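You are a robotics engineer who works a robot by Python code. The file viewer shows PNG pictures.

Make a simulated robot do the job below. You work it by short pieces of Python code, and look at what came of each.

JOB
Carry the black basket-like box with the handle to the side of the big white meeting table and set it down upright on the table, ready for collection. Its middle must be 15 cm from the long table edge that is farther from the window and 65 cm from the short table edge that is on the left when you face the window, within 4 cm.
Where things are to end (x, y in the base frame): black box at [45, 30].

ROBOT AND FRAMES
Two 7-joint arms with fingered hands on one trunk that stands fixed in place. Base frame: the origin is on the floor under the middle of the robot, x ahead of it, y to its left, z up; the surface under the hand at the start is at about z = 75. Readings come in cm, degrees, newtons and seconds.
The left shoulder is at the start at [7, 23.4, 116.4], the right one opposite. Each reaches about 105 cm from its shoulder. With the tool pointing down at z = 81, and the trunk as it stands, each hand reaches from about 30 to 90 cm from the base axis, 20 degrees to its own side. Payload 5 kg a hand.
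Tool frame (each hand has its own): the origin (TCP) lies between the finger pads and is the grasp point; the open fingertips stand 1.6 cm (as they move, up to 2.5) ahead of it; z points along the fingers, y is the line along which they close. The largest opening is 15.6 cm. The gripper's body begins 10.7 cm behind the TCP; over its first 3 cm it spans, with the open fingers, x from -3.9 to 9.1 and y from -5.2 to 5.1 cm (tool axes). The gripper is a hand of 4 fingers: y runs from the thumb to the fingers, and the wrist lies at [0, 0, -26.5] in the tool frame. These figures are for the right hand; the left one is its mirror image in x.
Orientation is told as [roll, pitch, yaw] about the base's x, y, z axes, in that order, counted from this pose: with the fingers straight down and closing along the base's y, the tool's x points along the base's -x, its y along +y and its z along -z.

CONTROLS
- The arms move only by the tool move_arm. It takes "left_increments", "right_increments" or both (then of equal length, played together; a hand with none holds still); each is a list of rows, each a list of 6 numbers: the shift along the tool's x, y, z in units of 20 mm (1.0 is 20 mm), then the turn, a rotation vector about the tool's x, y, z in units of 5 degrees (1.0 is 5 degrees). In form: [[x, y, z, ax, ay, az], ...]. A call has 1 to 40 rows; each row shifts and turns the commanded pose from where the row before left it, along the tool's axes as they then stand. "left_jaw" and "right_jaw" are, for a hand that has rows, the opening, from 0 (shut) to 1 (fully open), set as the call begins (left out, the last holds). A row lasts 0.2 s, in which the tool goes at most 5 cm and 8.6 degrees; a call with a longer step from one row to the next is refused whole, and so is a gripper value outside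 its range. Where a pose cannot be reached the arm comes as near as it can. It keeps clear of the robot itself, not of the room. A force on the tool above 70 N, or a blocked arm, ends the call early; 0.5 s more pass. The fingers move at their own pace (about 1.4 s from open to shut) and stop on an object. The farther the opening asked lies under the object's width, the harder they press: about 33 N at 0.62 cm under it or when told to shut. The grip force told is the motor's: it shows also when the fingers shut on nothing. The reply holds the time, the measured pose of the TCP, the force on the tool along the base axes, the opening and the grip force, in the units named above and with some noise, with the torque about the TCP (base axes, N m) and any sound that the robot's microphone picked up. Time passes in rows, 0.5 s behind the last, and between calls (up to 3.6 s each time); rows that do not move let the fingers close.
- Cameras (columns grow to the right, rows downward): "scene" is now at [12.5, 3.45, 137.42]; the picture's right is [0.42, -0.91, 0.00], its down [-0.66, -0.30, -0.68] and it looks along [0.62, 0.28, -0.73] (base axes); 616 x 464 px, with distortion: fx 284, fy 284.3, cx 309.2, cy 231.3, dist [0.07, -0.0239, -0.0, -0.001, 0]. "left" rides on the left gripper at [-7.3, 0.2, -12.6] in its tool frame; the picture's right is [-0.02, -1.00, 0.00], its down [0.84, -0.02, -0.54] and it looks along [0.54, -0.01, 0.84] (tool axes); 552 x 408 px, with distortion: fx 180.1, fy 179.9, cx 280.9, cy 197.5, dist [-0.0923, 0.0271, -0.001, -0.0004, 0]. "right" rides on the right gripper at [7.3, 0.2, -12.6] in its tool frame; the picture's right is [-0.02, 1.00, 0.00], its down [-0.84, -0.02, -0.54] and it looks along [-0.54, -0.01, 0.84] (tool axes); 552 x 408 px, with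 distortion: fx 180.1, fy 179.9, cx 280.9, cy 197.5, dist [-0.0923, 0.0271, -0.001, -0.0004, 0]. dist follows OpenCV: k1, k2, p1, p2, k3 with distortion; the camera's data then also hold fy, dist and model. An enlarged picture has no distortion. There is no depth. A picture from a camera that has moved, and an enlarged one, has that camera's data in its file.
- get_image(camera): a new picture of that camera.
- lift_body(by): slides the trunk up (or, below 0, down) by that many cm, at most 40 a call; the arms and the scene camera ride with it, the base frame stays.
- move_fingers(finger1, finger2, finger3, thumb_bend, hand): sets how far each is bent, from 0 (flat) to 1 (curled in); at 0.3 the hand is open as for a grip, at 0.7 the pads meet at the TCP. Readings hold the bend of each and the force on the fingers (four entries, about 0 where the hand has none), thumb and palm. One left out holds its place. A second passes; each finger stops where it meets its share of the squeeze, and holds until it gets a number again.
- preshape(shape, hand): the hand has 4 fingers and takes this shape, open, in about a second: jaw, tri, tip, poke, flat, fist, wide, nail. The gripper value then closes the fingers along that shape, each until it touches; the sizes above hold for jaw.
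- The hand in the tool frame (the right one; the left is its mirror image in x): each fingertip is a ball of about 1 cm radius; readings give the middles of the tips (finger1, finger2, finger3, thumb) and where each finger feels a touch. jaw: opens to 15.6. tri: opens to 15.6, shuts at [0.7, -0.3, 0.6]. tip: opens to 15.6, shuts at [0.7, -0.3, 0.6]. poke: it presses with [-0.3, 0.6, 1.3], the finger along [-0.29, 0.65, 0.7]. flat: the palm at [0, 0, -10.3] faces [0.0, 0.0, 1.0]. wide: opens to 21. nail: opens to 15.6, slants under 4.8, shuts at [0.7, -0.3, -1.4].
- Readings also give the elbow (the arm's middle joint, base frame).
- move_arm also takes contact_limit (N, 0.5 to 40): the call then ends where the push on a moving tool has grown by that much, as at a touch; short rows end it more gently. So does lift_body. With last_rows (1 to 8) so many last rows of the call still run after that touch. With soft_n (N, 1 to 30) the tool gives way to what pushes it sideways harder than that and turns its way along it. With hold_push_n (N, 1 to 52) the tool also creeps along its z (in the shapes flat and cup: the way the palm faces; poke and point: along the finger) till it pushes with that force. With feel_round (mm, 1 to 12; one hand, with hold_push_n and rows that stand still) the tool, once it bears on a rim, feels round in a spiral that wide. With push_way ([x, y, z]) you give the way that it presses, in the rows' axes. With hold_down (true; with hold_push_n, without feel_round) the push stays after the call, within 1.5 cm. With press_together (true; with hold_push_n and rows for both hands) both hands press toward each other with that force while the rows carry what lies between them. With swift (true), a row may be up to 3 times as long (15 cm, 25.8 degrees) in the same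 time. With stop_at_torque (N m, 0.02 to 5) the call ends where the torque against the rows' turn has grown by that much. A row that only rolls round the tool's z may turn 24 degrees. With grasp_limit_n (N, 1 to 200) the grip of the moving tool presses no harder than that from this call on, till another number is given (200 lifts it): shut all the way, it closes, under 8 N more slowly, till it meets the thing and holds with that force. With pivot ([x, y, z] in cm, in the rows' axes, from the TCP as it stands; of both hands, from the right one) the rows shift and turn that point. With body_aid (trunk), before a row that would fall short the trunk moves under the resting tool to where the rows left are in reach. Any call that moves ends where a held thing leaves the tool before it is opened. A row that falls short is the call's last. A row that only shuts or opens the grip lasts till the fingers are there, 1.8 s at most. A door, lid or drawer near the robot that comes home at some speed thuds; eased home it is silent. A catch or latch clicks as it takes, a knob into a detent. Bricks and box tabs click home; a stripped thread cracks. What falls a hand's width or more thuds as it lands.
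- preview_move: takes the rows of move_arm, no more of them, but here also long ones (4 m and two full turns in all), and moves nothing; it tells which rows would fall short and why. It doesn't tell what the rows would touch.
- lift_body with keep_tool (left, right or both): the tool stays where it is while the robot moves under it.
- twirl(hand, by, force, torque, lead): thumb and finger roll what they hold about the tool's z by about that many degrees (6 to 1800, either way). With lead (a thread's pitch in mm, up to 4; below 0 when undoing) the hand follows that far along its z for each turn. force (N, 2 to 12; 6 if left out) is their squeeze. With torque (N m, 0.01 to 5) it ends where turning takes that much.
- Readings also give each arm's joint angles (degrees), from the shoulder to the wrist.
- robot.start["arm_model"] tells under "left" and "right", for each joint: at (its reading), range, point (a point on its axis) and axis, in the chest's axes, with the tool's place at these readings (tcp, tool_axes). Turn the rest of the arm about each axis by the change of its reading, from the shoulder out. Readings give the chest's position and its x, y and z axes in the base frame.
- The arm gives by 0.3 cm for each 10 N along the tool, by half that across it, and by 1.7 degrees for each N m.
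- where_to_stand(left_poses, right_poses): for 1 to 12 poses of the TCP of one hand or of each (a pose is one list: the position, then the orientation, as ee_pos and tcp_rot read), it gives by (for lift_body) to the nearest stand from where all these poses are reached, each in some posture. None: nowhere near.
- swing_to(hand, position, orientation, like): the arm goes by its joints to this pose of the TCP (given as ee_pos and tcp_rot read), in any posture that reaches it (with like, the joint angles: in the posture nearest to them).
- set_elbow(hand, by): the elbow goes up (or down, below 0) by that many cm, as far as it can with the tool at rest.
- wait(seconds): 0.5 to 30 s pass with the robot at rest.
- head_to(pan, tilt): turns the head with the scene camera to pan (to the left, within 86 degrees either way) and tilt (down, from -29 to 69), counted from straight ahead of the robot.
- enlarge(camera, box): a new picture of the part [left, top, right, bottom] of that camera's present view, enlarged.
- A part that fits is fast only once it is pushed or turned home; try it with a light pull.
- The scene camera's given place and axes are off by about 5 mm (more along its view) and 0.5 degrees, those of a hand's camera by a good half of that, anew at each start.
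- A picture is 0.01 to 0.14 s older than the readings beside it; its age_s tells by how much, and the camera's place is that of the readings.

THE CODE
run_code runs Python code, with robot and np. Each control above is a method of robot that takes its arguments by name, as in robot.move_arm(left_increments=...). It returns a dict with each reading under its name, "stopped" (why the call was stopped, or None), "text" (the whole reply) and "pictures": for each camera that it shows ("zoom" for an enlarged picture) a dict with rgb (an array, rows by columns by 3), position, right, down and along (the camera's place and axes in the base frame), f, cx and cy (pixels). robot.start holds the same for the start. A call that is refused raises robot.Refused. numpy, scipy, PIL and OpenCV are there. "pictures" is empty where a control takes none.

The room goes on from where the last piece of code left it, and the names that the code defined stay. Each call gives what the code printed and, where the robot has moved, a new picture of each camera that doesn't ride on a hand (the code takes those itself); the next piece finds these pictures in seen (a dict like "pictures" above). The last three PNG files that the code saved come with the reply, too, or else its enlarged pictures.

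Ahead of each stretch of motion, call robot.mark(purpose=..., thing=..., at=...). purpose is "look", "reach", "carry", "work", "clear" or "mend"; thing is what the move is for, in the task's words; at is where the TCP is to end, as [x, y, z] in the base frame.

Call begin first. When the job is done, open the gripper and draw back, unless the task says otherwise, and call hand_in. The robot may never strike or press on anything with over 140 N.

Request:
begin()

```text
The code runs in /workdir/runs/start0.
time: 0.0
left_ee_pos: [54.81, 50.06, 108.13]
left_tcp_rot: [0.0, -0.1, 0.1]
left_contact_force: [1.2, 0.8, -0.2]
left_wrist_torque: [-0.02, -0.02, 0.0]
left_opening: 15.57
left_gripper_force: 0.2
left_shape: jaw
left_bend: [0.3, 0.3, 0.3, 0.3]
left_finger forces: [0.1, 0.0, 0.0, 0.0, 0.1, 0.1]
left_fingertips: [[-2.16, 8.81, 0.66], [2.22, 8.81, 0.56], [2.2, -8.84, 0.62], [-2.22, -8.81, 0.56]]
left_joint angles: [-10.3, 114.1, 13.5, 86.1, -66.4, 93.6, -88.0]
left_elbow: [12.81, 55.22, 130.81]
right_ee_pos: [61.26, -7.7, 100.43]
right_tcp_rot: [0.0, 0.0, 0.0]
right_contact_force: [0.7, -0.9, 0.1]
right_wrist_torque: [0.0, 0.0, 0.01]
right_opening: 15.6
right_gripper_force: 0.1
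right_shape: jaw
right_bend: [0.3, 0.3, 0.3, 0.3]
right_finger forces: [0.0, 0.0, 0.0, 0.0, 0.0, 0.0]
right_fingertips: [[2.21, 8.66, 0.58], [-2.28, 8.68, 0.63], [-2.16, -8.67, 0.59], [2.11, -8.67, 0.64]]
right_joint angles: [73.8, 32.0, -58.5, 105.7, 81.9, -115.2, -22.0]
right_elbow: [37.54, -39.67, 109.2]
trunk travel left (down, up): [-55.0, 39.0]
chest position: [0.04, -0.04, 116.4]
chest axes: [[1.0, 0.0002, -0.0002], [-0.0002, 1.0, -0.0002], [0.0002, 0.0002, 1.0]]
head pan, tilt: [24.6, 46.8]
at 0 s; pictures: scene
```

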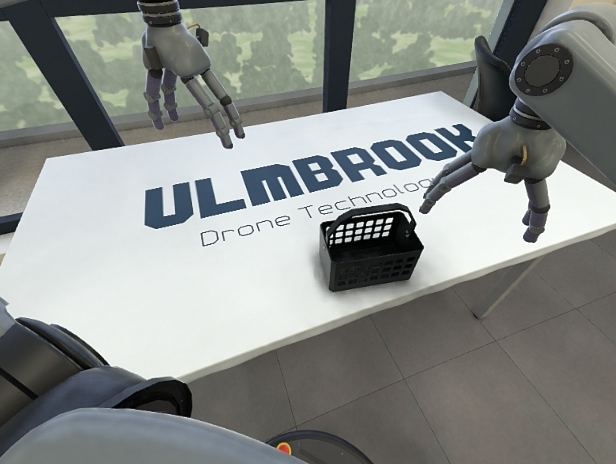

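```python
import json
from PIL import Image
s=robot.start
print({k:v for k,v in s.items() if k not in('pictures','text')})
p=s['pictures']['scene']
print({k:v for k,v in p.items() if k!='rgb'})
z=robot.enlarge(camera='scene',box=[300,185,440,305])
print({k:v for k,v in z['pictures']['zoom'].items() if k!='rgb'})
Z0=z['pictures']['zoom']
Image.fromarray(Z0['rgb']).save('z0.png')
L0=robot.get_image(camera='left')['pictures']['left']
R0=robot.get_image(camera='right')['pictures']['right']
Image.fromarray(L0['rgb']).save('l0.png');Image.fromarray(R0['rgb']).save('r0.png')
print({k:v for k,v in R0.items() if k!='rgb'})
print({k:v for k,v in L0.items() if k!='rgb'})
```

```text
{'stopped': None, 'time': 0.0, 'left_ee_pos': [54.81, 50.06, 108.13], 'left_tcp_rot': [0.0, -0.1, 0.1], 'left_contact_force': [1.2, 0.8, -0.2], 'left_wrist_torque': [-0.02, -0.02, 0.0], 'left_opening': 15.57, 'left_gripper_force': 0.2, 'left_shape': 'jaw', 'left_bend': [0.3, 0.3, 0.3, 0.3], 'left_finger forces': [0.1, 0.0, 0.0, 0.0, 0.1, 0.1], 'left_fingertips': [[-2.16, 8.81, 0.66], [2.22, 8.81, 0.56], [2.2, -8.84, 0.62], [-2.22, -8.81, 0.56]], 'left_joint angles': [-10.3, 114.1, 13.5, 86.1, -66.4, 93.6, -88.0], 'left_elbow': [12.81, 55.22, 130.81], 'right_ee_pos': [61.26, -7.7, 100.43], 'right_tcp_rot': [0.0, 0.0, 0.0], 'right_contact_force': [0.7, -0.9, 0.1], 'right_wrist_torque': [0.0, 0.0, 0.01], 'right_opening': 15.6, 'right_gripper_force': 0.1, 'right_shape': 'jaw', 'right_bend': [0.3, 0.3, 0.3, 0.3], 'right_finger forces': [0.0, 0.0, 0.0, 0.0, 0.0, 0.0], 'right_fingertips': [[2.21, 8.66, 0.58], [-2.28, 8.68, 0.63], [-2.16, -8.67, 0.59], [2.11, -8.67, 0.64]], 'right_joint angles': [73.8, 32.0, -58.5, 105.7, 81.9, -115.2, -22.0], 'right_elbow': [37.54, -39.67, 109.2], 'trunk travel left (down, up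)': [-55.0, 39.0], 'chest position': [0.04, -0.04, 116.4], 'chest axes': [[1.0, 0.0002, -0.0002], [-0.0002, 1.0, -0.0002], [0.0002, 0.0002, 1.0]], 'head pan, tilt': [24.6, 46.8], 'arm_model': {'left': {'at': [-10.29, 114.15, 13.53, 86.12, -66.44, 93.63, -88.01], 'range': [[-66.0, 170.0], [-23.0, 147.0], [-147.0, 147.0], [2.0, 144.0], [-164.0, 164.0], [-115.0, 115.0], [-172.0, 172.0]], 'point': [[6.98, 15.68, 0.01], [6.98, 23.34, 0.01], [7.75, 32.96, 4.26], [12.81, 55.09, 14.28], [26.32, 57.64, 16.45], [54.75, 49.89, 18.28], [54.76, 49.9, 12.78]], 'axis': [[0.0, -1.0, -0.0002], [0.9839, 0.0, -0.1785], [-0.073, -0.9124, -0.4026], [0.0718, 0.3978, -0.9146], [-0.9974, 0.0337, -0.0636], [0.0338, 0.9994, 0.0004], [-0.0003, -0.0004, 1.0]], 'slides': [False, False, False, False, False, False, False], 'tcp': [54.76, 49.91, -8.19], 'tool_axes': [[-1.0, -0.001, -0.0003], [-0.001, 1.0, 0.0004], [0.0003, 0.0004, -1.0]]}, 'right': {'at': [73.75, 32.0, -58.52, 105.7, 81.92, -115.17, -21.96], 'range': [[-66.0, 170.0], [-23.0, 147.0], [-147.0, 147.0], [2.0, 144.0], [-164.0, 164.0], [-115.0, 115.0], [-172.0, 172.0]], 'point': [[6.98, -15.72, 0.01], [6.98, -23.38, 0.01], [15.57, -28.96, -2.5], [37.5, -39.62, -7.1], [45.16, -29.3, -1.76], [61.16, -7.7, 10.46], [61.16, -7.7, 4.96]], 'axis': [[0.0, -1.0, -0.0002], [-0.2796, 0.0002, -0.9601], [0.8142, -0.5298, -0.2372], [-0.0272, -0.443, 0.8961], [0.3378, 0.8396, 0.4253], [0.9277, -0.3734, 0.0003], [0.0003, -0.0001, -1.0]], 'slides': [False, False, False, False, False, False, False], 'tcp': [61.17, -7.71, -16.0], 'tool_axes': [[-1.0, -0.0005, -0.0003], [-0.0005, 1.0, -0.0001], [0.0003, -0.0001, -1.0]]}}}
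{'position': array([ 12.5 ,   3.45, 137.42]), 'right': array([ 4.159e-01, -9.094e-01,  1.000e-04]), 'down': array([-0.6635, -0.3035, -0.6838]), 'along': array([ 0.6219,  0.2843, -0.7297]), 'f': 284.0, 'cx': 309.2, 'cy': 231.3, 'fy': 284.3, 'dist': array([ 0.07  , -0.0239, -0.    , -0.001 ,  0.    ]), 'model': 'radial', 'age_s': 0.033}
{'position': array([ 12.5 ,   3.45, 137.42]), 'right': array([ 4.159e-01, -9.094e-01,  1.000e-04]), 'down': array([-0.6635, -0.3035, -0.6838]), 'along': array([ 0.6219,  0.2843, -0.7297]), 'f': 1098.6, 'cx': 75.9, 'cy': 178.4, 'age_s': 0.033}
{'position': array([ 53.72,  -7.5 , 112.93]), 'right': array([ 2.350e-02,  9.997e-01, -7.000e-04]), 'down': array([ 0.8378, -0.0194,  0.5456]), 'along': array([ 0.5454, -0.0133, -0.838 ]), 'f': 180.1, 'cx': 280.9, 'cy': 197.5, 'fy': 179.9, 'dist': array([-0.0923,  0.0271, -0.001 , -0.0004,  0.    ]), 'model': 'radial', 'age_s': 0.025}
{'position': array([ 62.14,  50.04, 120.64]), 'right': array([ 0.025 , -0.9997, -0.0017]), 'down': array([-0.8385, -0.0219,  0.5445]), 'along': array([-0.5444, -0.0123, -0.8388]), 'f': 180.1, 'cx': 280.9, 'cy': 197.5, 'fy': 179.9, 'dist': array([-0.0923,  0.0271, -0.001 , -0.0004,  0.    ]), 'model': 'radial', 'age_s': 0.031}
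at 0 s; pictures: z0.png, l0.png, r0.png
```

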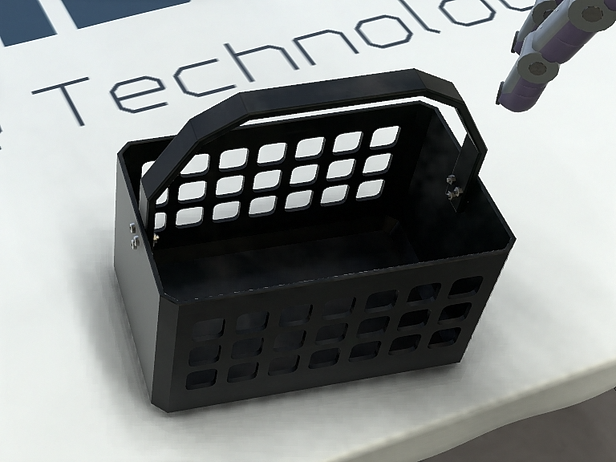

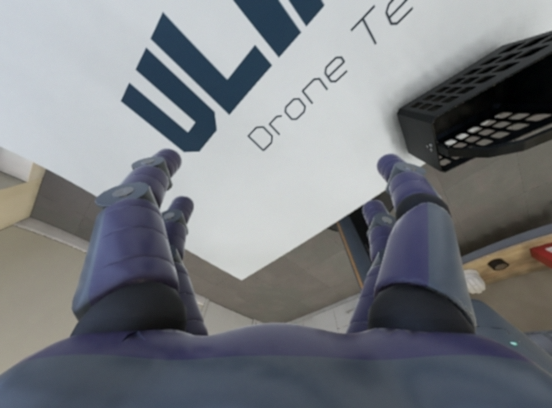

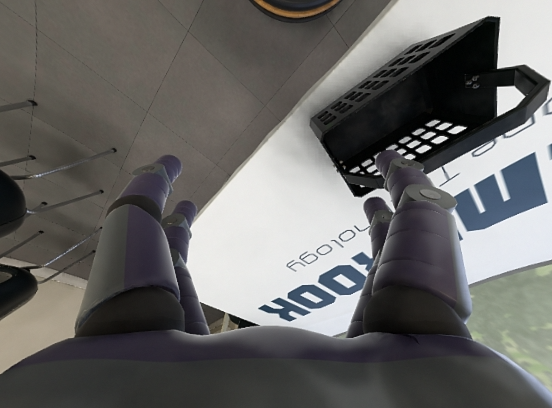

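```python
import cv2
def ray(p,u,v):
    f=p['f'];fy=p.get('fy',f)
    if 'dist' in p and p['dist'] is not None:
        K=np.array([[f,0,p['cx']],[0,fy,p['cy']],[0,0,1.]])
        xy=cv2.undistortPointsIter(np.array([[[u,v]]],float),K,np.array(p['dist'],float),None,None,(3,100,1e-9))[0,0]
    else: xy=np.array([(u-p['cx'])/f,(v-p['cy'])/fy])
    d=xy[0]*np.array(p['right'])+xy[1]*np.array(p['down'])+np.array(p['along'])
    return np.array(p['position'],float),d/np.linalg.norm(d)
def onz(p,u,v,z):
    o,d=ray(p,u,v);return o+d*(z-o[2])/d[2]
def proj(p,X):
    X=np.atleast_2d(np.array(X,float))-np.array(p['position'])
    c=np.stack([X@np.array(p['right']),X@np.array(p['down']),X@np.array(p['along'])],1)
    f=p['f'];fy=p.get('fy',f)
    K=np.array([[f,0,p['cx']],[0,fy,p['cy']],[0,0,1.]])
    D=np.array(p['dist'],float) if p.get('dist') is not None else np.zeros(5)
    return cv2.projectPoints(c,np.zeros(3),np.zeros(3),K,D)[0][:,0]
def tri(obs):
    A=np.zeros((3,3));b=np.zeros(3)
    for p,u,v in obs:
        o,d=ray(p,u,v);M=np.eye(3)-np.outer(d,d);A+=M;b+=M@o
    X=np.linalg.solve(A,b)
    return X,[np.round(proj(p,X)[0]-[u,v],1) for p,u,v in obs]
np.set_printoptions(precision=2,suppress=True)
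S0=p
for n,(u,v) in dict(farleft=(47,158),farright=(441,91),front1=(190,374),front2=(615,228),left=(0,266),right=(600,185)).items():
    print(n,onz(S0,u,v,75))
for n,(u,v) in dict(bl=(165,412),br=(461,361),bl2=(152,402)).items(): print(n,onz(Z0,u,v,75))
def crop(p,box,s,name):
    im=Image.fromarray(p['rgb']).crop(box);im=im.resize((im.width*s,im.height*s),Image.BICUBIC);im.save(name)
ZR=robot.enlarge(camera='right',box=[295,5,552,205])['pictures']['zoom']
ZL=robot.enlarge(camera='left',box=[380,20,552,190])['pictures']['zoom']
Image.fromarray(ZR['rgb']).save('zr.png');Image.fromarray(ZL['rgb']).save('zl.png')
print({k:v for k,v in ZR.items() if k!='rgb'},ZR['rgb'].shape)
print({k:v for k,v in ZL.items() if k!='rgb'},ZL['rgb'].shape)
```

```text
farleft [ 59.05 132.87  75.  ]
farright [188.59   6.31  75.  ]
front1 [19.95 33.22 75.  ]
front2 [103.98 -52.74  75.  ]
left [21.29 95.32 75.  ]
right [126.11 -52.79  75.  ]
bl [49.2  13.86 75.  ]
br [61.16 -2.84 75.  ]
bl2 [49.55 14.91 75.  ]
{'position': array([ 53.72,  -7.5 , 112.93]), 'right': array([ 0.02,  1.  , -0.  ]), 'down': array([ 0.84, -0.02,  0.55]), 'along': array([ 0.55, -0.01, -0.84]), 'f': 342.3, 'cx': -11.7, 'cy': 394.5, 'age_s': 0.025} (411, 552, 3)
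{'position': array([ 62.14,  50.04, 120.64]), 'right': array([ 0.03, -1.  , -0.  ]), 'down': array([-0.84, -0.02,  0.54]), 'along': array([-0.54, -0.01, -0.84]), 'f': 401.0, 'cx': -148.7, 'cy': 427.4, 'age_s': 0.031} (411, 552, 3)
at 0 s; pictures: zr.png, zl.png
```

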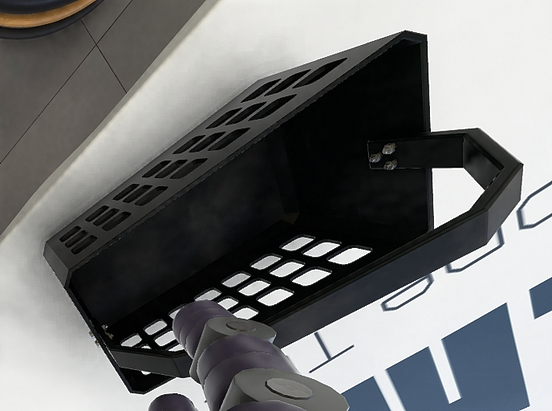

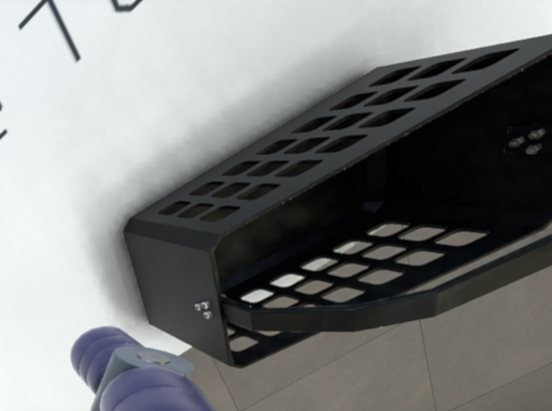

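```python
def bright(p,name,s=2,g=0.5):
    a=(255*(p['rgb']/255.)**g).astype(np.uint8)
    im=Image.fromarray(a);im=im.resize((im.width*s,im.height*s),Image.BICUBIC);im.save(name)
bright(Z0,'a.png');bright(ZR,'b.png');bright(ZL,'c.png')
```

```text
at 0 s; pictures: a.png, b.png, c.png
```

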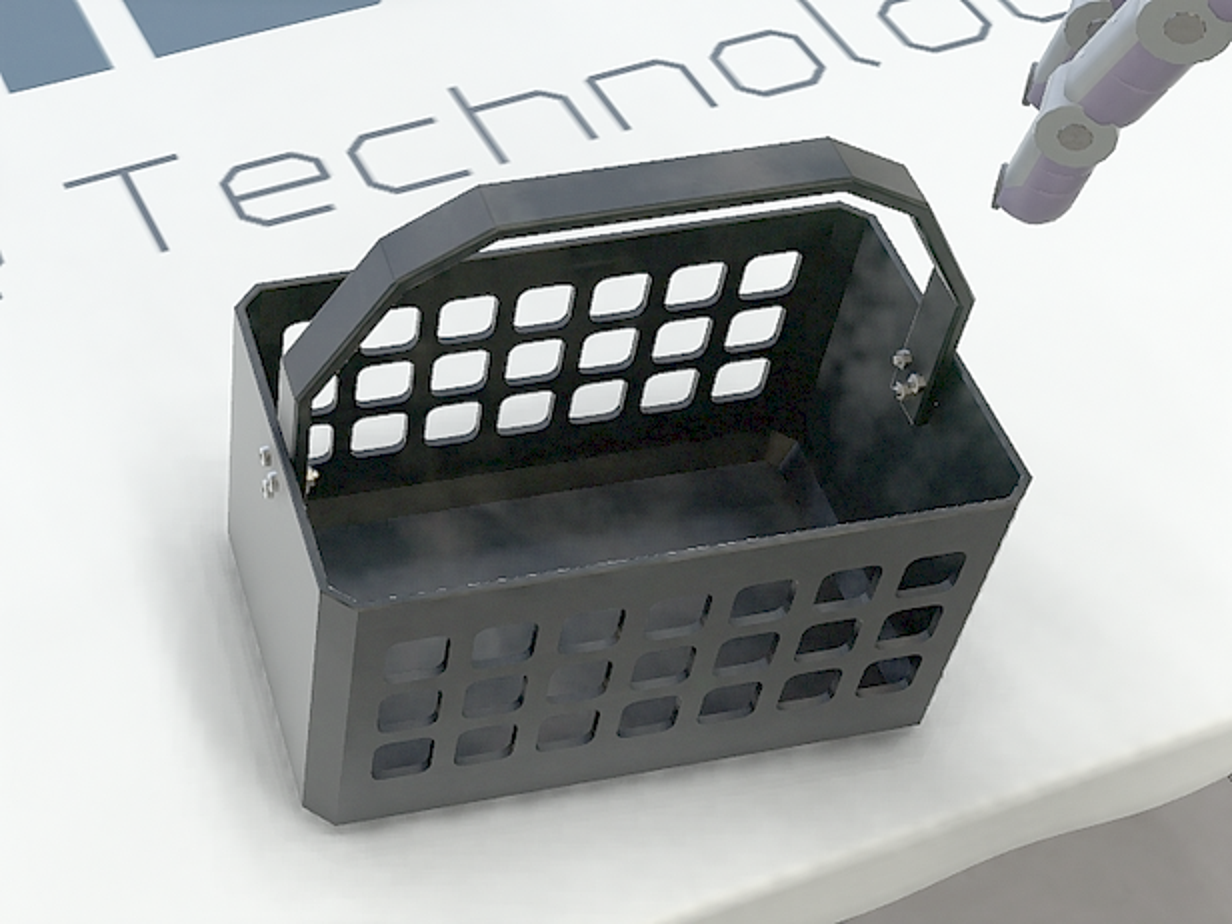

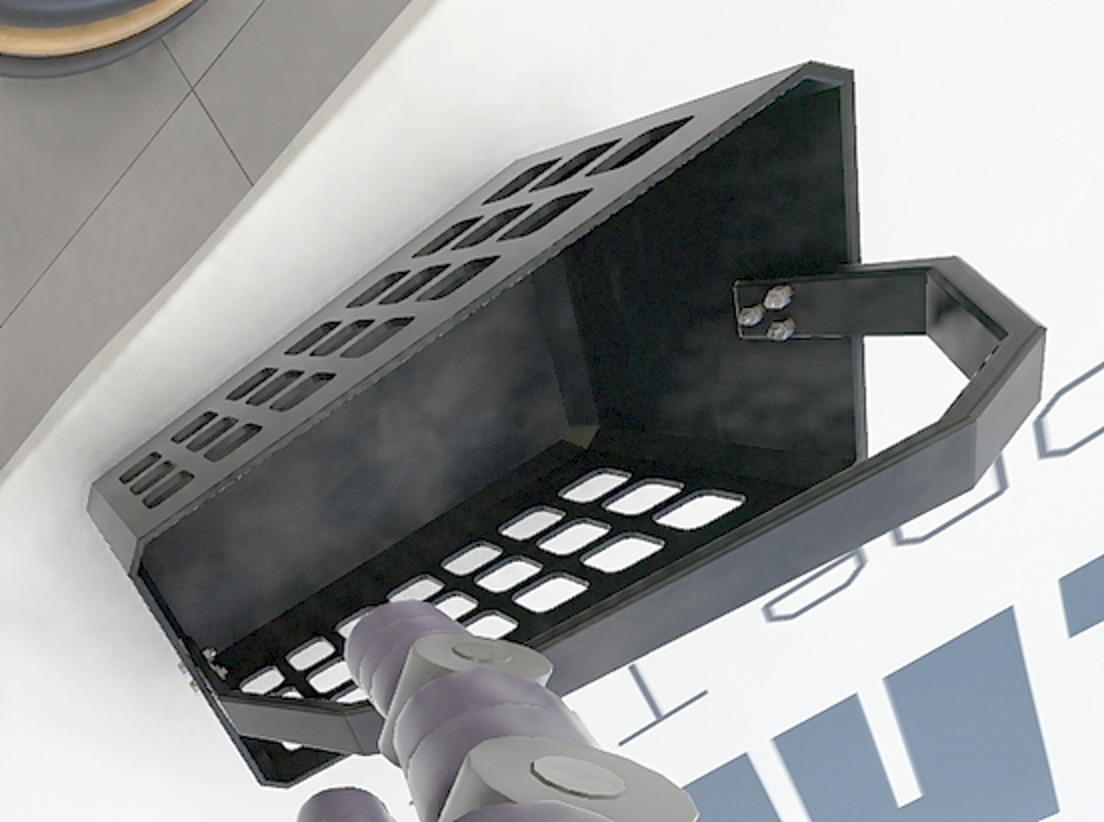

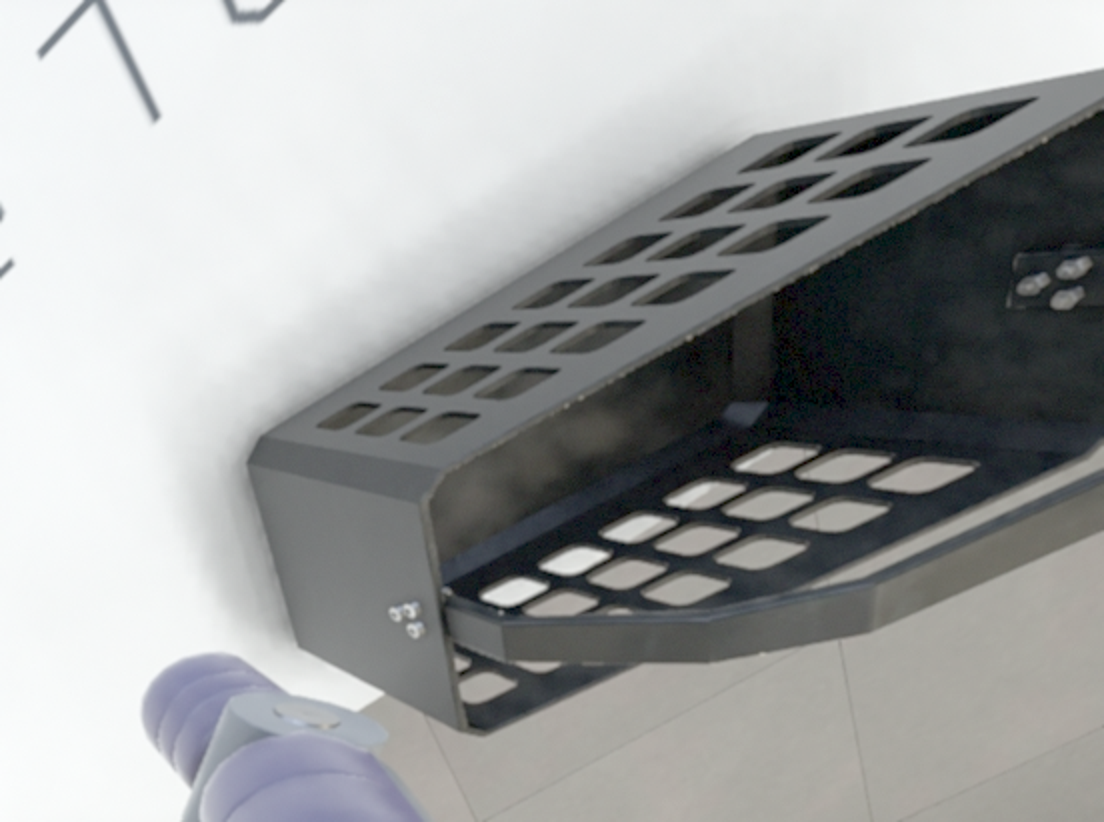

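```python
from scipy.optimize import least_squares
# local: s along long axis (+ = left end), t across (+ = back), z
def pts(q):
    cx,cy,yaw,L,W,c,z0,zr,zh,w,a1,a2,z2,a3,z3=q
    P={}
    for sn,s in (('l',1),('r',-1)):
        for tn,t in (('b',1),('f',-1)):
            for zn,z in (('bot',z0),('top',zr)):
                P[tn+sn+zn+'L']=(s*(L-c),t*W,z);P[tn+sn+zn+'S']=(s*L,t*(W-c),z)
            P['h1'+tn+sn]=(s*a1,t*w,zh);P['h2'+tn+sn]=(s*a2,t*w,z2);P['h3'+tn+sn]=(s*a3,t*w,z3)
    es=np.array([np.cos(yaw),np.sin(yaw),0]);et=np.array([np.sin(yaw),-np.cos(yaw),0])
    return {k:np.array([cx,cy,0])+v[0]*es+v[1]*et+np.array([0,0,v[2]]) for k,v in P.items()}
oZ=dict(flbotL=(335,825),flbotS=(303,805),frbotL=(921,722),fltopL=(357,607),fltopS=(320,590),frtopL=(1019,503),frtopS=(1031,477),bltopS=(234,307),bltopL=(255,283),brtopL=(841,201),brtopS=(873,215),
 h1bl=(477,184),h1fl=(497,226),h1br=(829,137),h1fr=(850,177),h2bl=(379,241),h2fl=(396,283),h3bl=(281,357),h3fl=(297,402),h2br=(905,163),h2fr=(924,205),h3fr=(974,300))
oR=dict(fltopL=(808,62),fltopS=(853,69),flbotL=(517,160),frbotL=(92,484),frbotS=(87,511),frtopL=(139,540),frtopS=(130,574),brtopS=(259,783),brtopL=(285,788),h1fl=(976,420),h1bl=(976,486),h2fl=(1046,328),h2bl=(1041,398),h3fl=(955,257))
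oL=dict(blbotL=(260,437),blbotS=(247,463),flbotS=(298,647),bltopL=(442,470),bltopS=(420,502),fltopS=(460,728),fltopL=(484,735),brbotL=(752,135),h3bl=(502,624),h3fl=(503,660),h2bl=(709,622),h2fl=(708,662),h1bl=(876,585),h1fl=(868,632))
from scipy.spatial.transform import Rotation as Rot
def pert(p,d):
    R=Rot.from_rotvec(np.radians(d[3:6])).as_matrix();o=dict(p)
    o['position']=np.array(p['position'])+d[:3]
    for k in('right','down','along'):o[k]=R@np.array(p[k])
    return o
def res(x,show=False):
    P=pts(x[:15]);r=[]
    for i,(pc,o,sg) in enumerate(((Z0,oZ,1),(ZR,oR,.6),(ZL,oL,.6))):
        d=x[15+6*i:21+6*i];pp=pert(pc,d)
        for k,uv in o.items():
            e=proj(pp,P[k])[0]-(np.array(uv)/2-.25);r+=list(e/1.)
            if show and np.abs(e).max()>1.5:print(i,k,e)
        r+=list(d[:3]/(.4*sg))+list(d[3:]/(.4*sg))
    return np.array(r)
x0=np.r_[60,9,np.radians(125),11,6,1,75,87,95,1,5,8,93,10,90,np.zeros(18)]
f=least_squares(res,x0);res(f.x,True);Q=f.x[:15]
print(dict(zip('cx cy yaw L W c z0 zr zh w a1 a2 z2 a3 z3'.split(),np.round(Q,2))),np.degrees(Q[2]));print(f.x[15:].reshape(3,6))
dS=f.x[15:21]
```

```text
0 h2fr [ 2.08 -0.51]
1 fltopL [ 1.51 -0.4 ]
{'cx': np.float64(59.17), 'cy': np.float64(10.06), 'yaw': np.float64(2.19), 'L': np.float64(10.83), 'W': np.float64(6.56), 'c': np.float64(0.86), 'z0': np.float64(76.02), 'zr': np.float64(87.58), 'zh': np.float64(96.29), 'w': np.float64(0.84), 'a1': np.float64(5.15), 'a2': np.float64(7.86), 'z2': np.float64(94.69), 'a3': np.float64(10.52), 'z3': np.float64(90.23)} 125.68600387047304
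[[-0.18  0.27  0.56  0.24  0.54  0.3 ]
 [-0.04  0.06 -0.16  0.03 -0.01  0.06]
 [ 0.1  -0.16 -0.05 -0.29  0.04  0.02]]
at 0 s; pictures: none, as the robot has not moved
```

```python
E1=robot.enlarge(camera='scene',box=[170,270,410,400])['pictures']['zoom']
E2=robot.enlarge(camera='scene',box=[0,140,190,290])['pictures']['zoom']
E3=robot.enlarge(camera='scene',box=[396,170,616,330])['pictures']['zoom']
for n,e in(('a',E1),('b',E2),('c',E3)):bright(e,n+'.png',2,1.5);print(e['rgb'].shape)
```

```text
(462, 616, 3)
(462, 616, 3)
(462, 616, 3)
at 0 s; pictures: a.png, b.png, c.png
```

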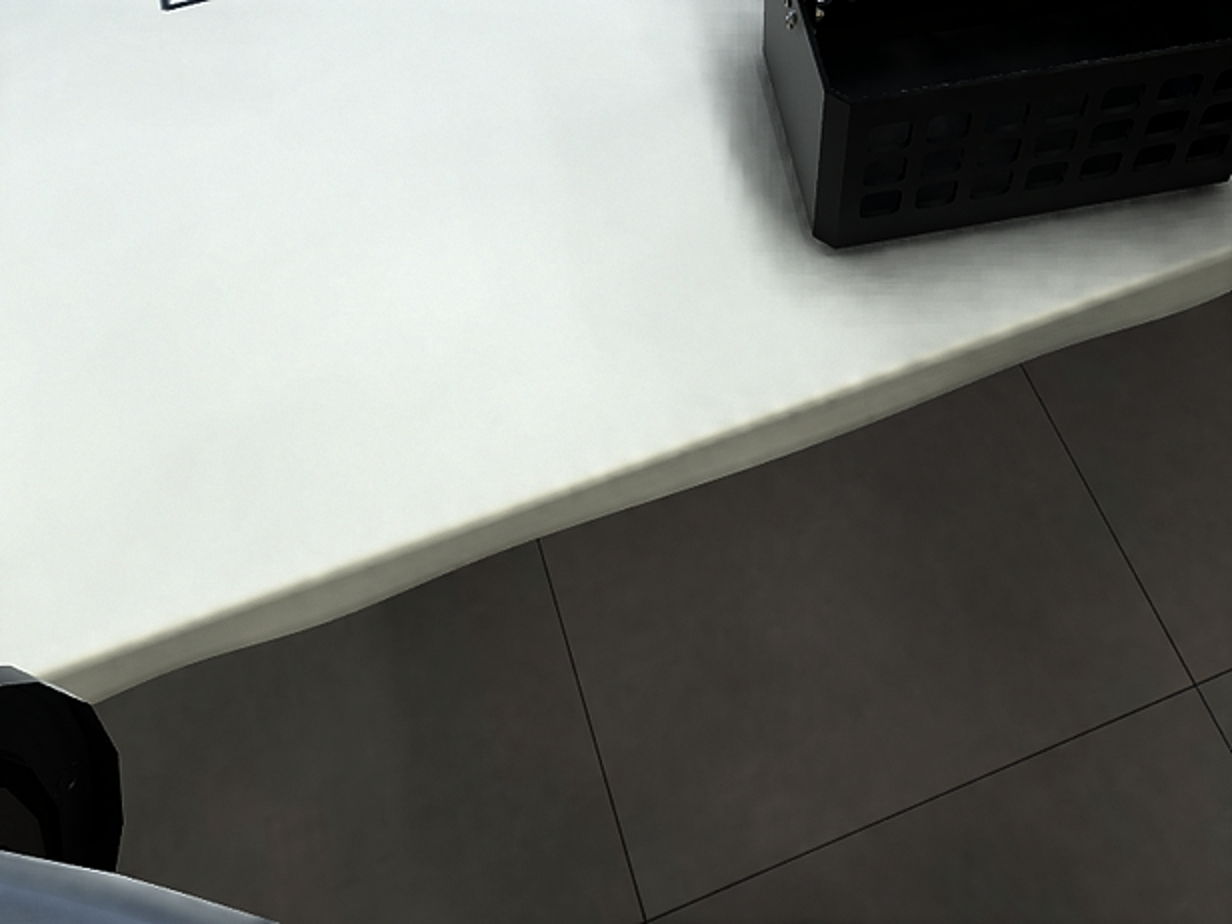

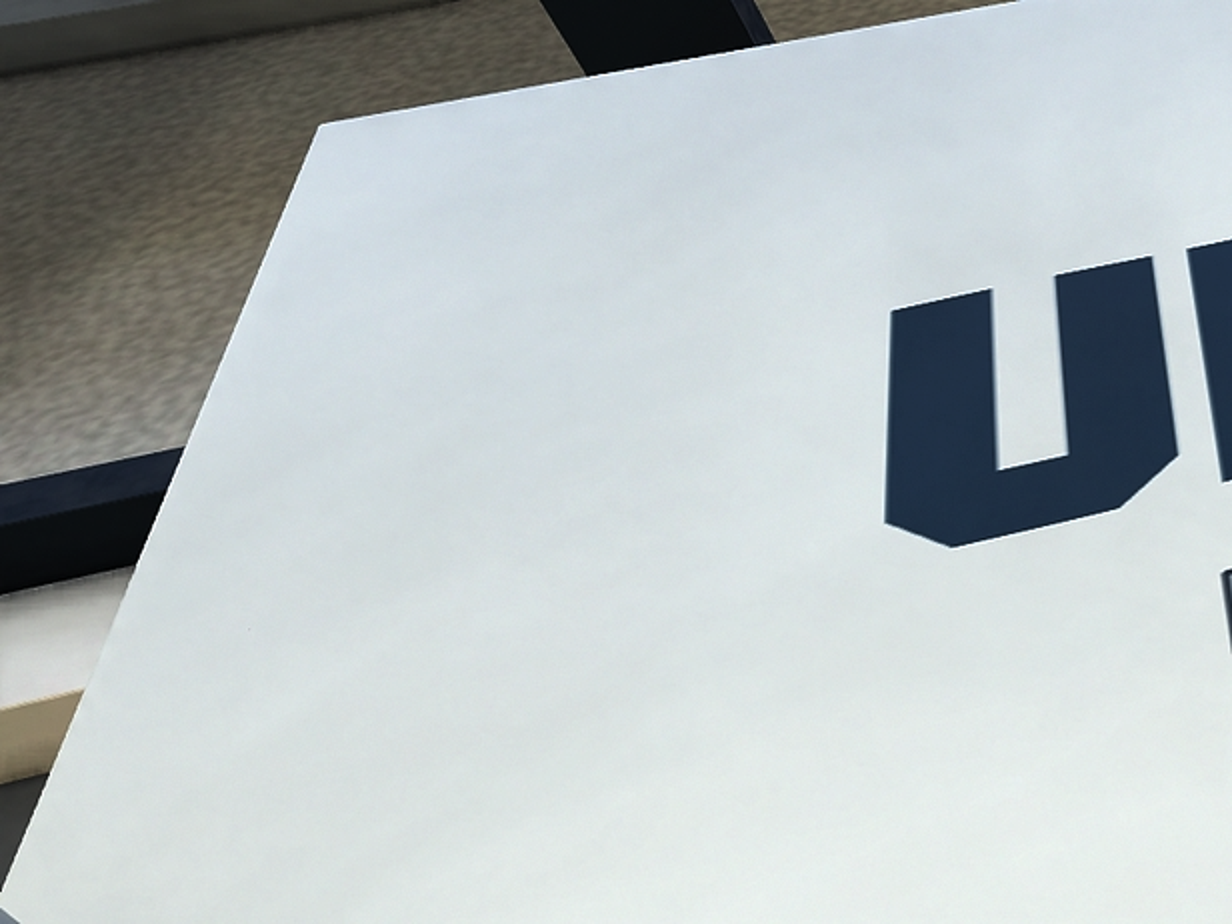

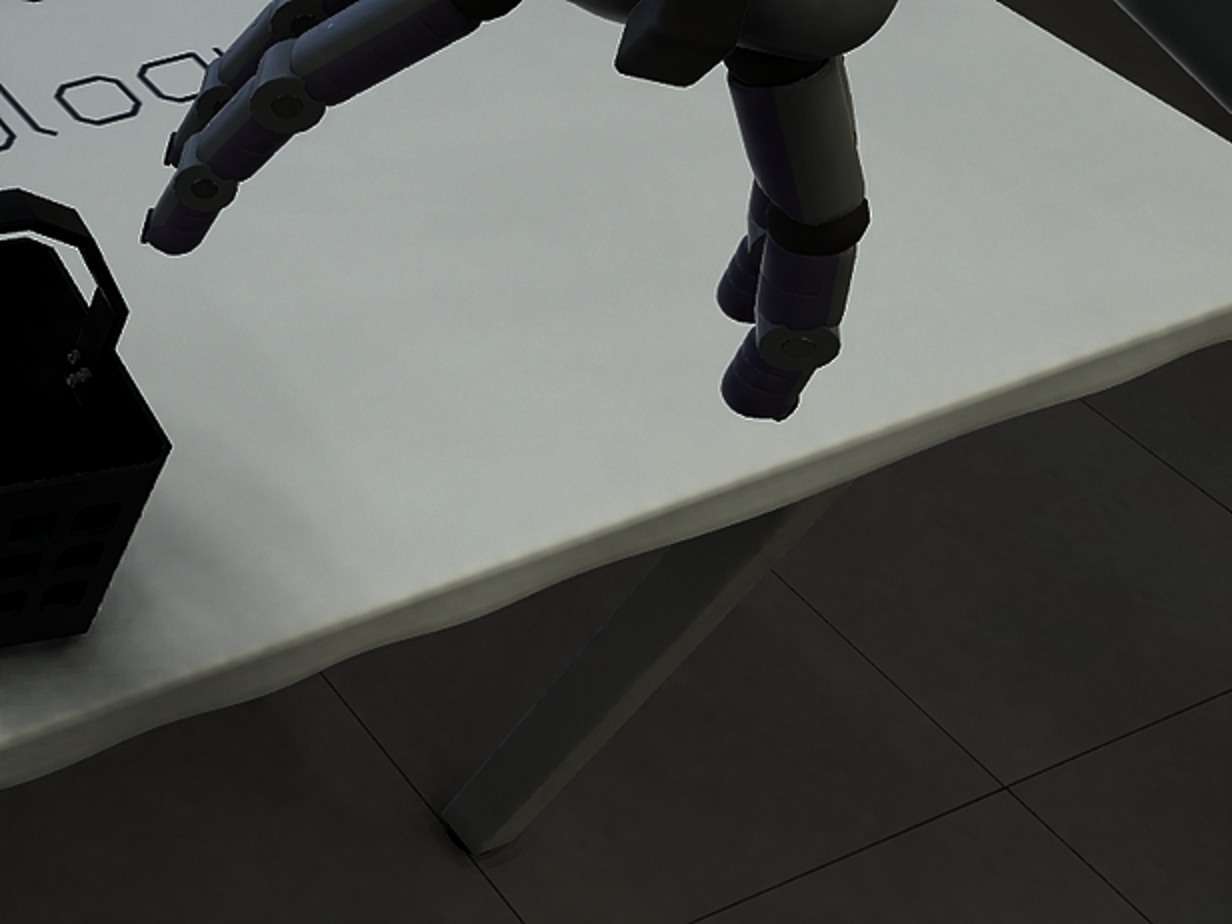

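```python
def table(d,z=75):
    F=[onz(pert(E1,d),u/2,v/2,z)[:2] for u,v in((60,673),(540,499),(1000,333),(1225,254))]+[onz(pert(E3,d),u/2,v/2,z)[:2] for u,v in((10,740),(600,529),(1225,305))]
    Lf=[onz(pert(E2,d),u/2,v/2,z)[:2] for u,v in((320,126),(186,446),(84,690),(3,888))]
    out=[]
    for A in(F,Lf):
        A=np.array(A);m=A.mean(0);u,s,vt=np.linalg.svd(A-m);n=vt[1]
        if n[0]<0:n=-n
        out.append((n,n@m));print(n,n@m,(A-m)@n)
    T=np.linalg.solve(np.array([out[0][0],out[1][0]]),[out[0][1]+15,out[1][1]+65]);print('target',T)
    return out
table(np.zeros(6));TB=table(dS)
# table corner in left cam
print(onz(L0,242,279,75))
print(robot.where_to_stand(left_poses=[[59.2,10.1,95,0,0,-54.3],[45,30,95,0,0,-45]]))
print(robot.where_to_stand(right_poses=[[59.2,10.1,95,0,0,-54.3],[45,30,95,0,0,-45]]))
```

```text
[0.71 0.71] 37.68976631431608 [-0.05  0.02  0.06 -0.02  0.02 -0.01 -0.02]
[ 0.71 -0.71] -52.43137977968299 [ 0.01 -0.02 -0.03  0.03]
target [46.2  28.31]
[0.71 0.71] 37.711099737155315 [-0.05  0.02  0.06 -0.02  0.02 -0.01 -0.02]
[ 0.71 -0.71] -54.41634285527676 [ 0.01 -0.02 -0.03  0.03]
target [44.76 29.8 ]
[-11.03  65.51  75.  ]
{'stopped': None, 'text': 'by: 0.0', 'by': 0.0, 'pictures': {}}
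{'stopped': None, 'text': 'by: 0.0', 'by': 0.0, 'pictures': {}}
at 0 s; pictures: scene
```

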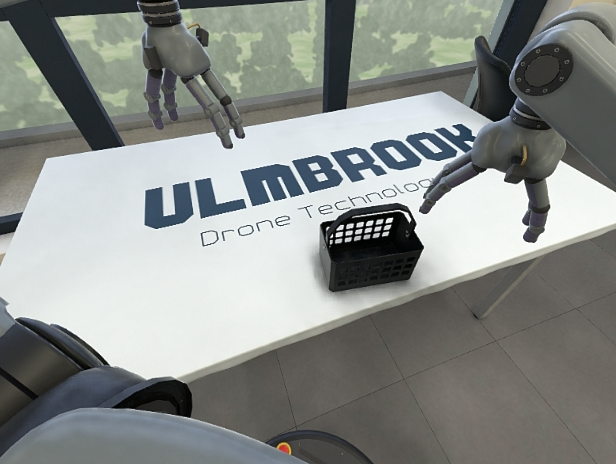

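```python
R_0=np.diag([-1.,1,-1])
def Rm(rpy): return Rot.from_euler('xyz',rpy,degrees=True).as_matrix()@R_0
def rows_from(p0,r0,poses):
    rows=[];p=np.array(p0,float);R=Rm(r0)
    for q,r in poses:
        R2=Rm(r);q=np.array(q,float)
        rows.append(list(R.T@(q-p)/2)+list(Rot.from_matrix(R.T@R2).as_rotvec(degrees=True)/5))
        p,R=q,R2
    return [[float(v) for v in r] for r in rows]
def sm(t): return t*t*(3-2*t)
def bez(C,r0,r1,n):
    from math import comb
    C=np.array(C,float);k=len(C)-1;out=[]
    for i in range(1,n+1):
        t=sm(i/n)
        out.append((sum(comb(k,j)*t**j*(1-t)**(k-j)*C[j] for j in range(k+1)),np.array(r0)*(1-t)+np.array(r1)*t))
    return out
P0=[61.26,-7.7,100.43];YG=-54.3
G=np.array([59.17,10.06,95.2])
A=G+[0,0,6.3]
ph1=bez([P0,[61,-3,102.5],A+[0,-2,1.5],A],[0,0,0],[0,0,YG],11)
ph2=bez([A,G],[0,0,YG],[0,0,YG],4)
Tg=np.array([44.9,29.9,95.2])
ph3=bez([G,G+[0,0,8],Tg+[0,0,8],Tg+[0,0,1]],[0,0,YG],[0,0,-45],14)
print(robot.preview_move(right_increments=rows_from(P0,[0,0,0],ph1+ph2+ph3))['text'])
print(np.array(rows_from(P0,[0,0,0],ph1)))
```

```text
every row is in reach
right fingertips at the last pose, as now bent (base frame): [[49.4, 37.6, 95.6], [52.5, 34.5, 95.6], [40.2, 22.2, 95.6], [37.1, 25.3, 95.6]]
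[[ 0.01  0.17 -0.07  0.    0.    0.25]
 [ 0.05  0.51 -0.18  0.    0.    0.69]
 [ 0.16  0.87 -0.23  0.    0.    1.04]
 [ 0.35  1.17 -0.23  0.    0.    1.28]
 [ 0.58  1.32 -0.17  0.    0.    1.43]
 [ 0.77  1.26 -0.08  0.    0.    1.48]
 [ 0.81  1.02  0.02  0.    0.    1.43]
 [ 0.69  0.69  0.1   0.    0.    1.28]
 [ 0.46  0.38  0.14  0.    0.    1.04]
 [ 0.23  0.17  0.12  0.    0.    0.69]
 [ 0.06  0.05  0.05  0.    0.    0.25]]
at 0 s; pictures: scene
```

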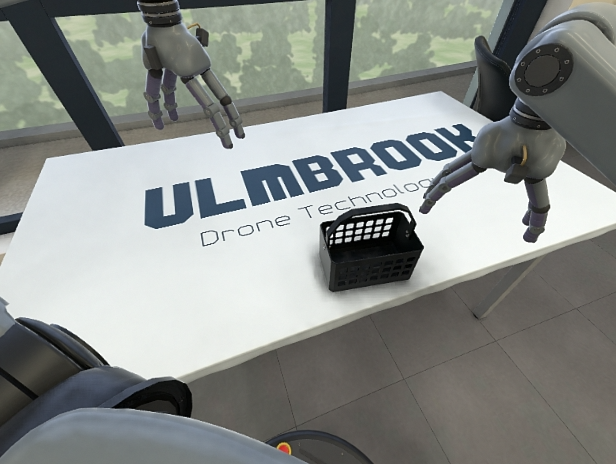

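```python
def rd(r,keys=('stopped','time','right_ee_pos','right_tcp_rot','right_contact_force','right_wrist_torque','right_opening','right_gripper_force','right_finger forces','right_fingertips','right_joint angles','right_elbow','left_ee_pos','chest position')):
    for k in keys:print(k,r.get(k))
robot.mark(purpose='reach',thing='black box with the handle',at=[float(v) for v in G])
r=robot.move_arm(right_increments=rows_from(P0,[0,0,0],ph1),right_jaw=0.42)
print(r['text'])
R1=robot.get_image(camera='right')['pictures']['right']
def overlay(p,P,name,s=2,g=.6):
    a=(255*(p['rgb']/255.)**g).astype(np.uint8)
    a=cv2.resize(a,None,fx=s,fy=s,interpolation=cv2.INTER_CUBIC)
    for k,X in P.items():
        if (X-p['position'])@p['along']<1:continue
        u,v=(proj(p,X)[0]+.5)*s-.5
        if abs(u)<5000 and abs(v)<5000:cv2.circle(a,(int(round(u)),int(round(v))),3,(255,0,0),-1)
    Image.fromarray(a).save(name)
overlay(R1,pts(Q),'r1.png')
```

```text
time: 2.6
left_ee_pos: [54.81, 50.05, 108.16]
left_tcp_rot: [0.0, -0.1, 0.1]
left_contact_force: [-0.1, 0.3, -0.5]
left_wrist_torque: [0.01, 0.05, 0.0]
left_opening: 15.57
left_gripper_force: 0.2
left_shape: jaw
left_bend: [0.3, 0.3, 0.3, 0.3]
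left_finger forces: [0.0, 0.0, 0.0, 0.0, 0.1, 0.0]
left_fingertips: [[-2.16, 8.81, 0.66], [2.22, 8.81, 0.56], [2.2, -8.84, 0.62], [-2.22, -8.81, 0.56]]
left_joint angles: [-10.4, 114.0, 13.9, 86.0, -66.6, 93.9, -87.9]
left_elbow: [12.62, 55.01, 130.79]
right_ee_pos: [59.2, 9.99, 101.39]
right_tcp_rot: [-0.2, -0.3, -54.2]
right_contact_force: [0.0, -0.3, -0.7]
right_wrist_torque: [0.02, 0.03, 0.03]
right_opening: 6.35
right_gripper_force: 0.1
right_shape: jaw
right_bend: [0.53, 0.53, 0.53, 0.54]
right_finger forces: [0.1, 0.0, 0.0, 0.1, 0.0, 0.0]
right_fingertips: [[2.16, 4.16, 0.65], [-2.23, 4.25, 0.59], [-2.17, -4.23, 0.66], [2.22, -4.21, 0.57]]
right_joint angles: [96.1, 14.3, -81.6, 92.6, 96.5, -99.9, 43.6]
right_elbow: [41.63, -29.03, 120.73]
right joints allow a turn about the tool's z of: [130.0, -210.0]
trunk travel left (down, up): [-55.0, 39.0]
chest position: [-0.09, 0.0, 116.3]
chest axes: [[1.0, 0.0, -0.0001], [0.0, 1.0, -0.0002], [0.0001, 0.0002, 1.0]]
head pan, tilt: [24.6, 46.8]
at 3 s; pictures: scene, r1.png
```

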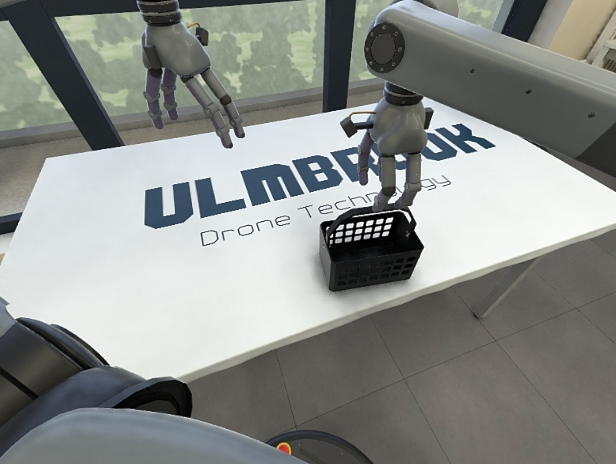

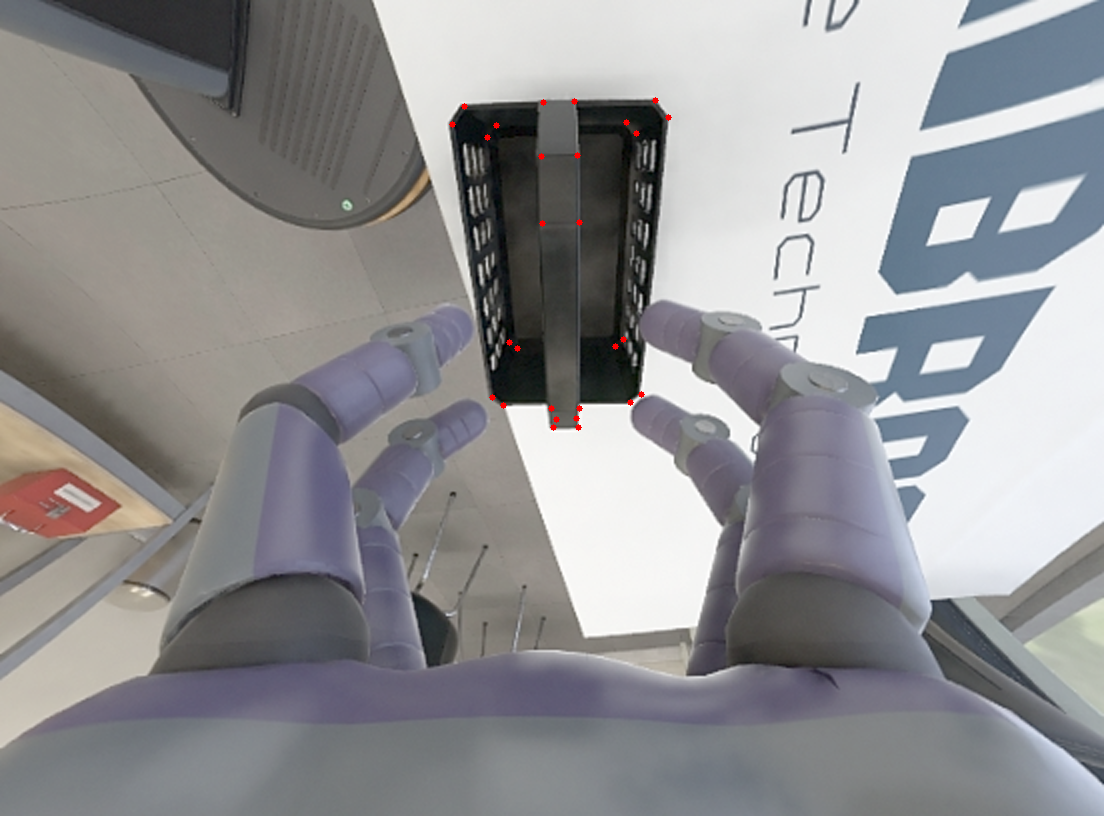

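```python
r=robot.move_arm(right_increments=rows_from(A,[0,0,YG],bez([A,G],[0,0,YG],[0,0,YG],5)))
rd(r,('stopped','right_ee_pos','right_contact_force','right_finger forces'))
if r['stopped'] is None and np.linalg.norm(r['right_contact_force'])<4:
    r=robot.move_arm(right_increments=[[0]*6],right_jaw=0,grasp_limit_n=25)
    rd(r)
R2=robot.get_image(camera='right')['pictures']['right']
overlay(R2,pts(Q),'r2.png')
Z2=robot.enlarge(camera='scene',box=[290,150,450,300])['pictures']['zoom'];bright(Z2,'z2.png',2,.6)
```

```text
stopped None
right_ee_pos [59.11, 10.14, 94.99]
right_contact_force [-1.0, 0.3, -1.0]
right_finger forces [0.0, 0.1, 0.6, 0.0, 0.0, 0.1]
stopped None
time 4.9
right_ee_pos [59.12, 10.16, 95.0]
right_tcp_rot [-0.1, -0.2, -54.1]
right_contact_force [0.2, 0.4, -0.3]
right_wrist_torque [0.0, 0.03, -0.02]
right_opening 5.34
right_gripper_force 0.0
right_finger forces [0.0, 0.1, 0.1, 0.0, 0.0, 0.1]
right_fingertips [[2.26, 3.21, 0.6], [-2.23, 3.19, 0.61], [-2.27, -4.21, 0.62], [2.11, -3.64, 0.62]]
right_joint angles [91.4, 15.2, -84.8, 94.8, 91.8, -95.7, 43.9]
right_elbow [41.83, -29.61, 117.3]
left_ee_pos [54.81, 50.05, 108.12]
chest position [-0.08, 0.01, 116.3]
at 7 s; pictures: scene, r2.png, z2.png
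```

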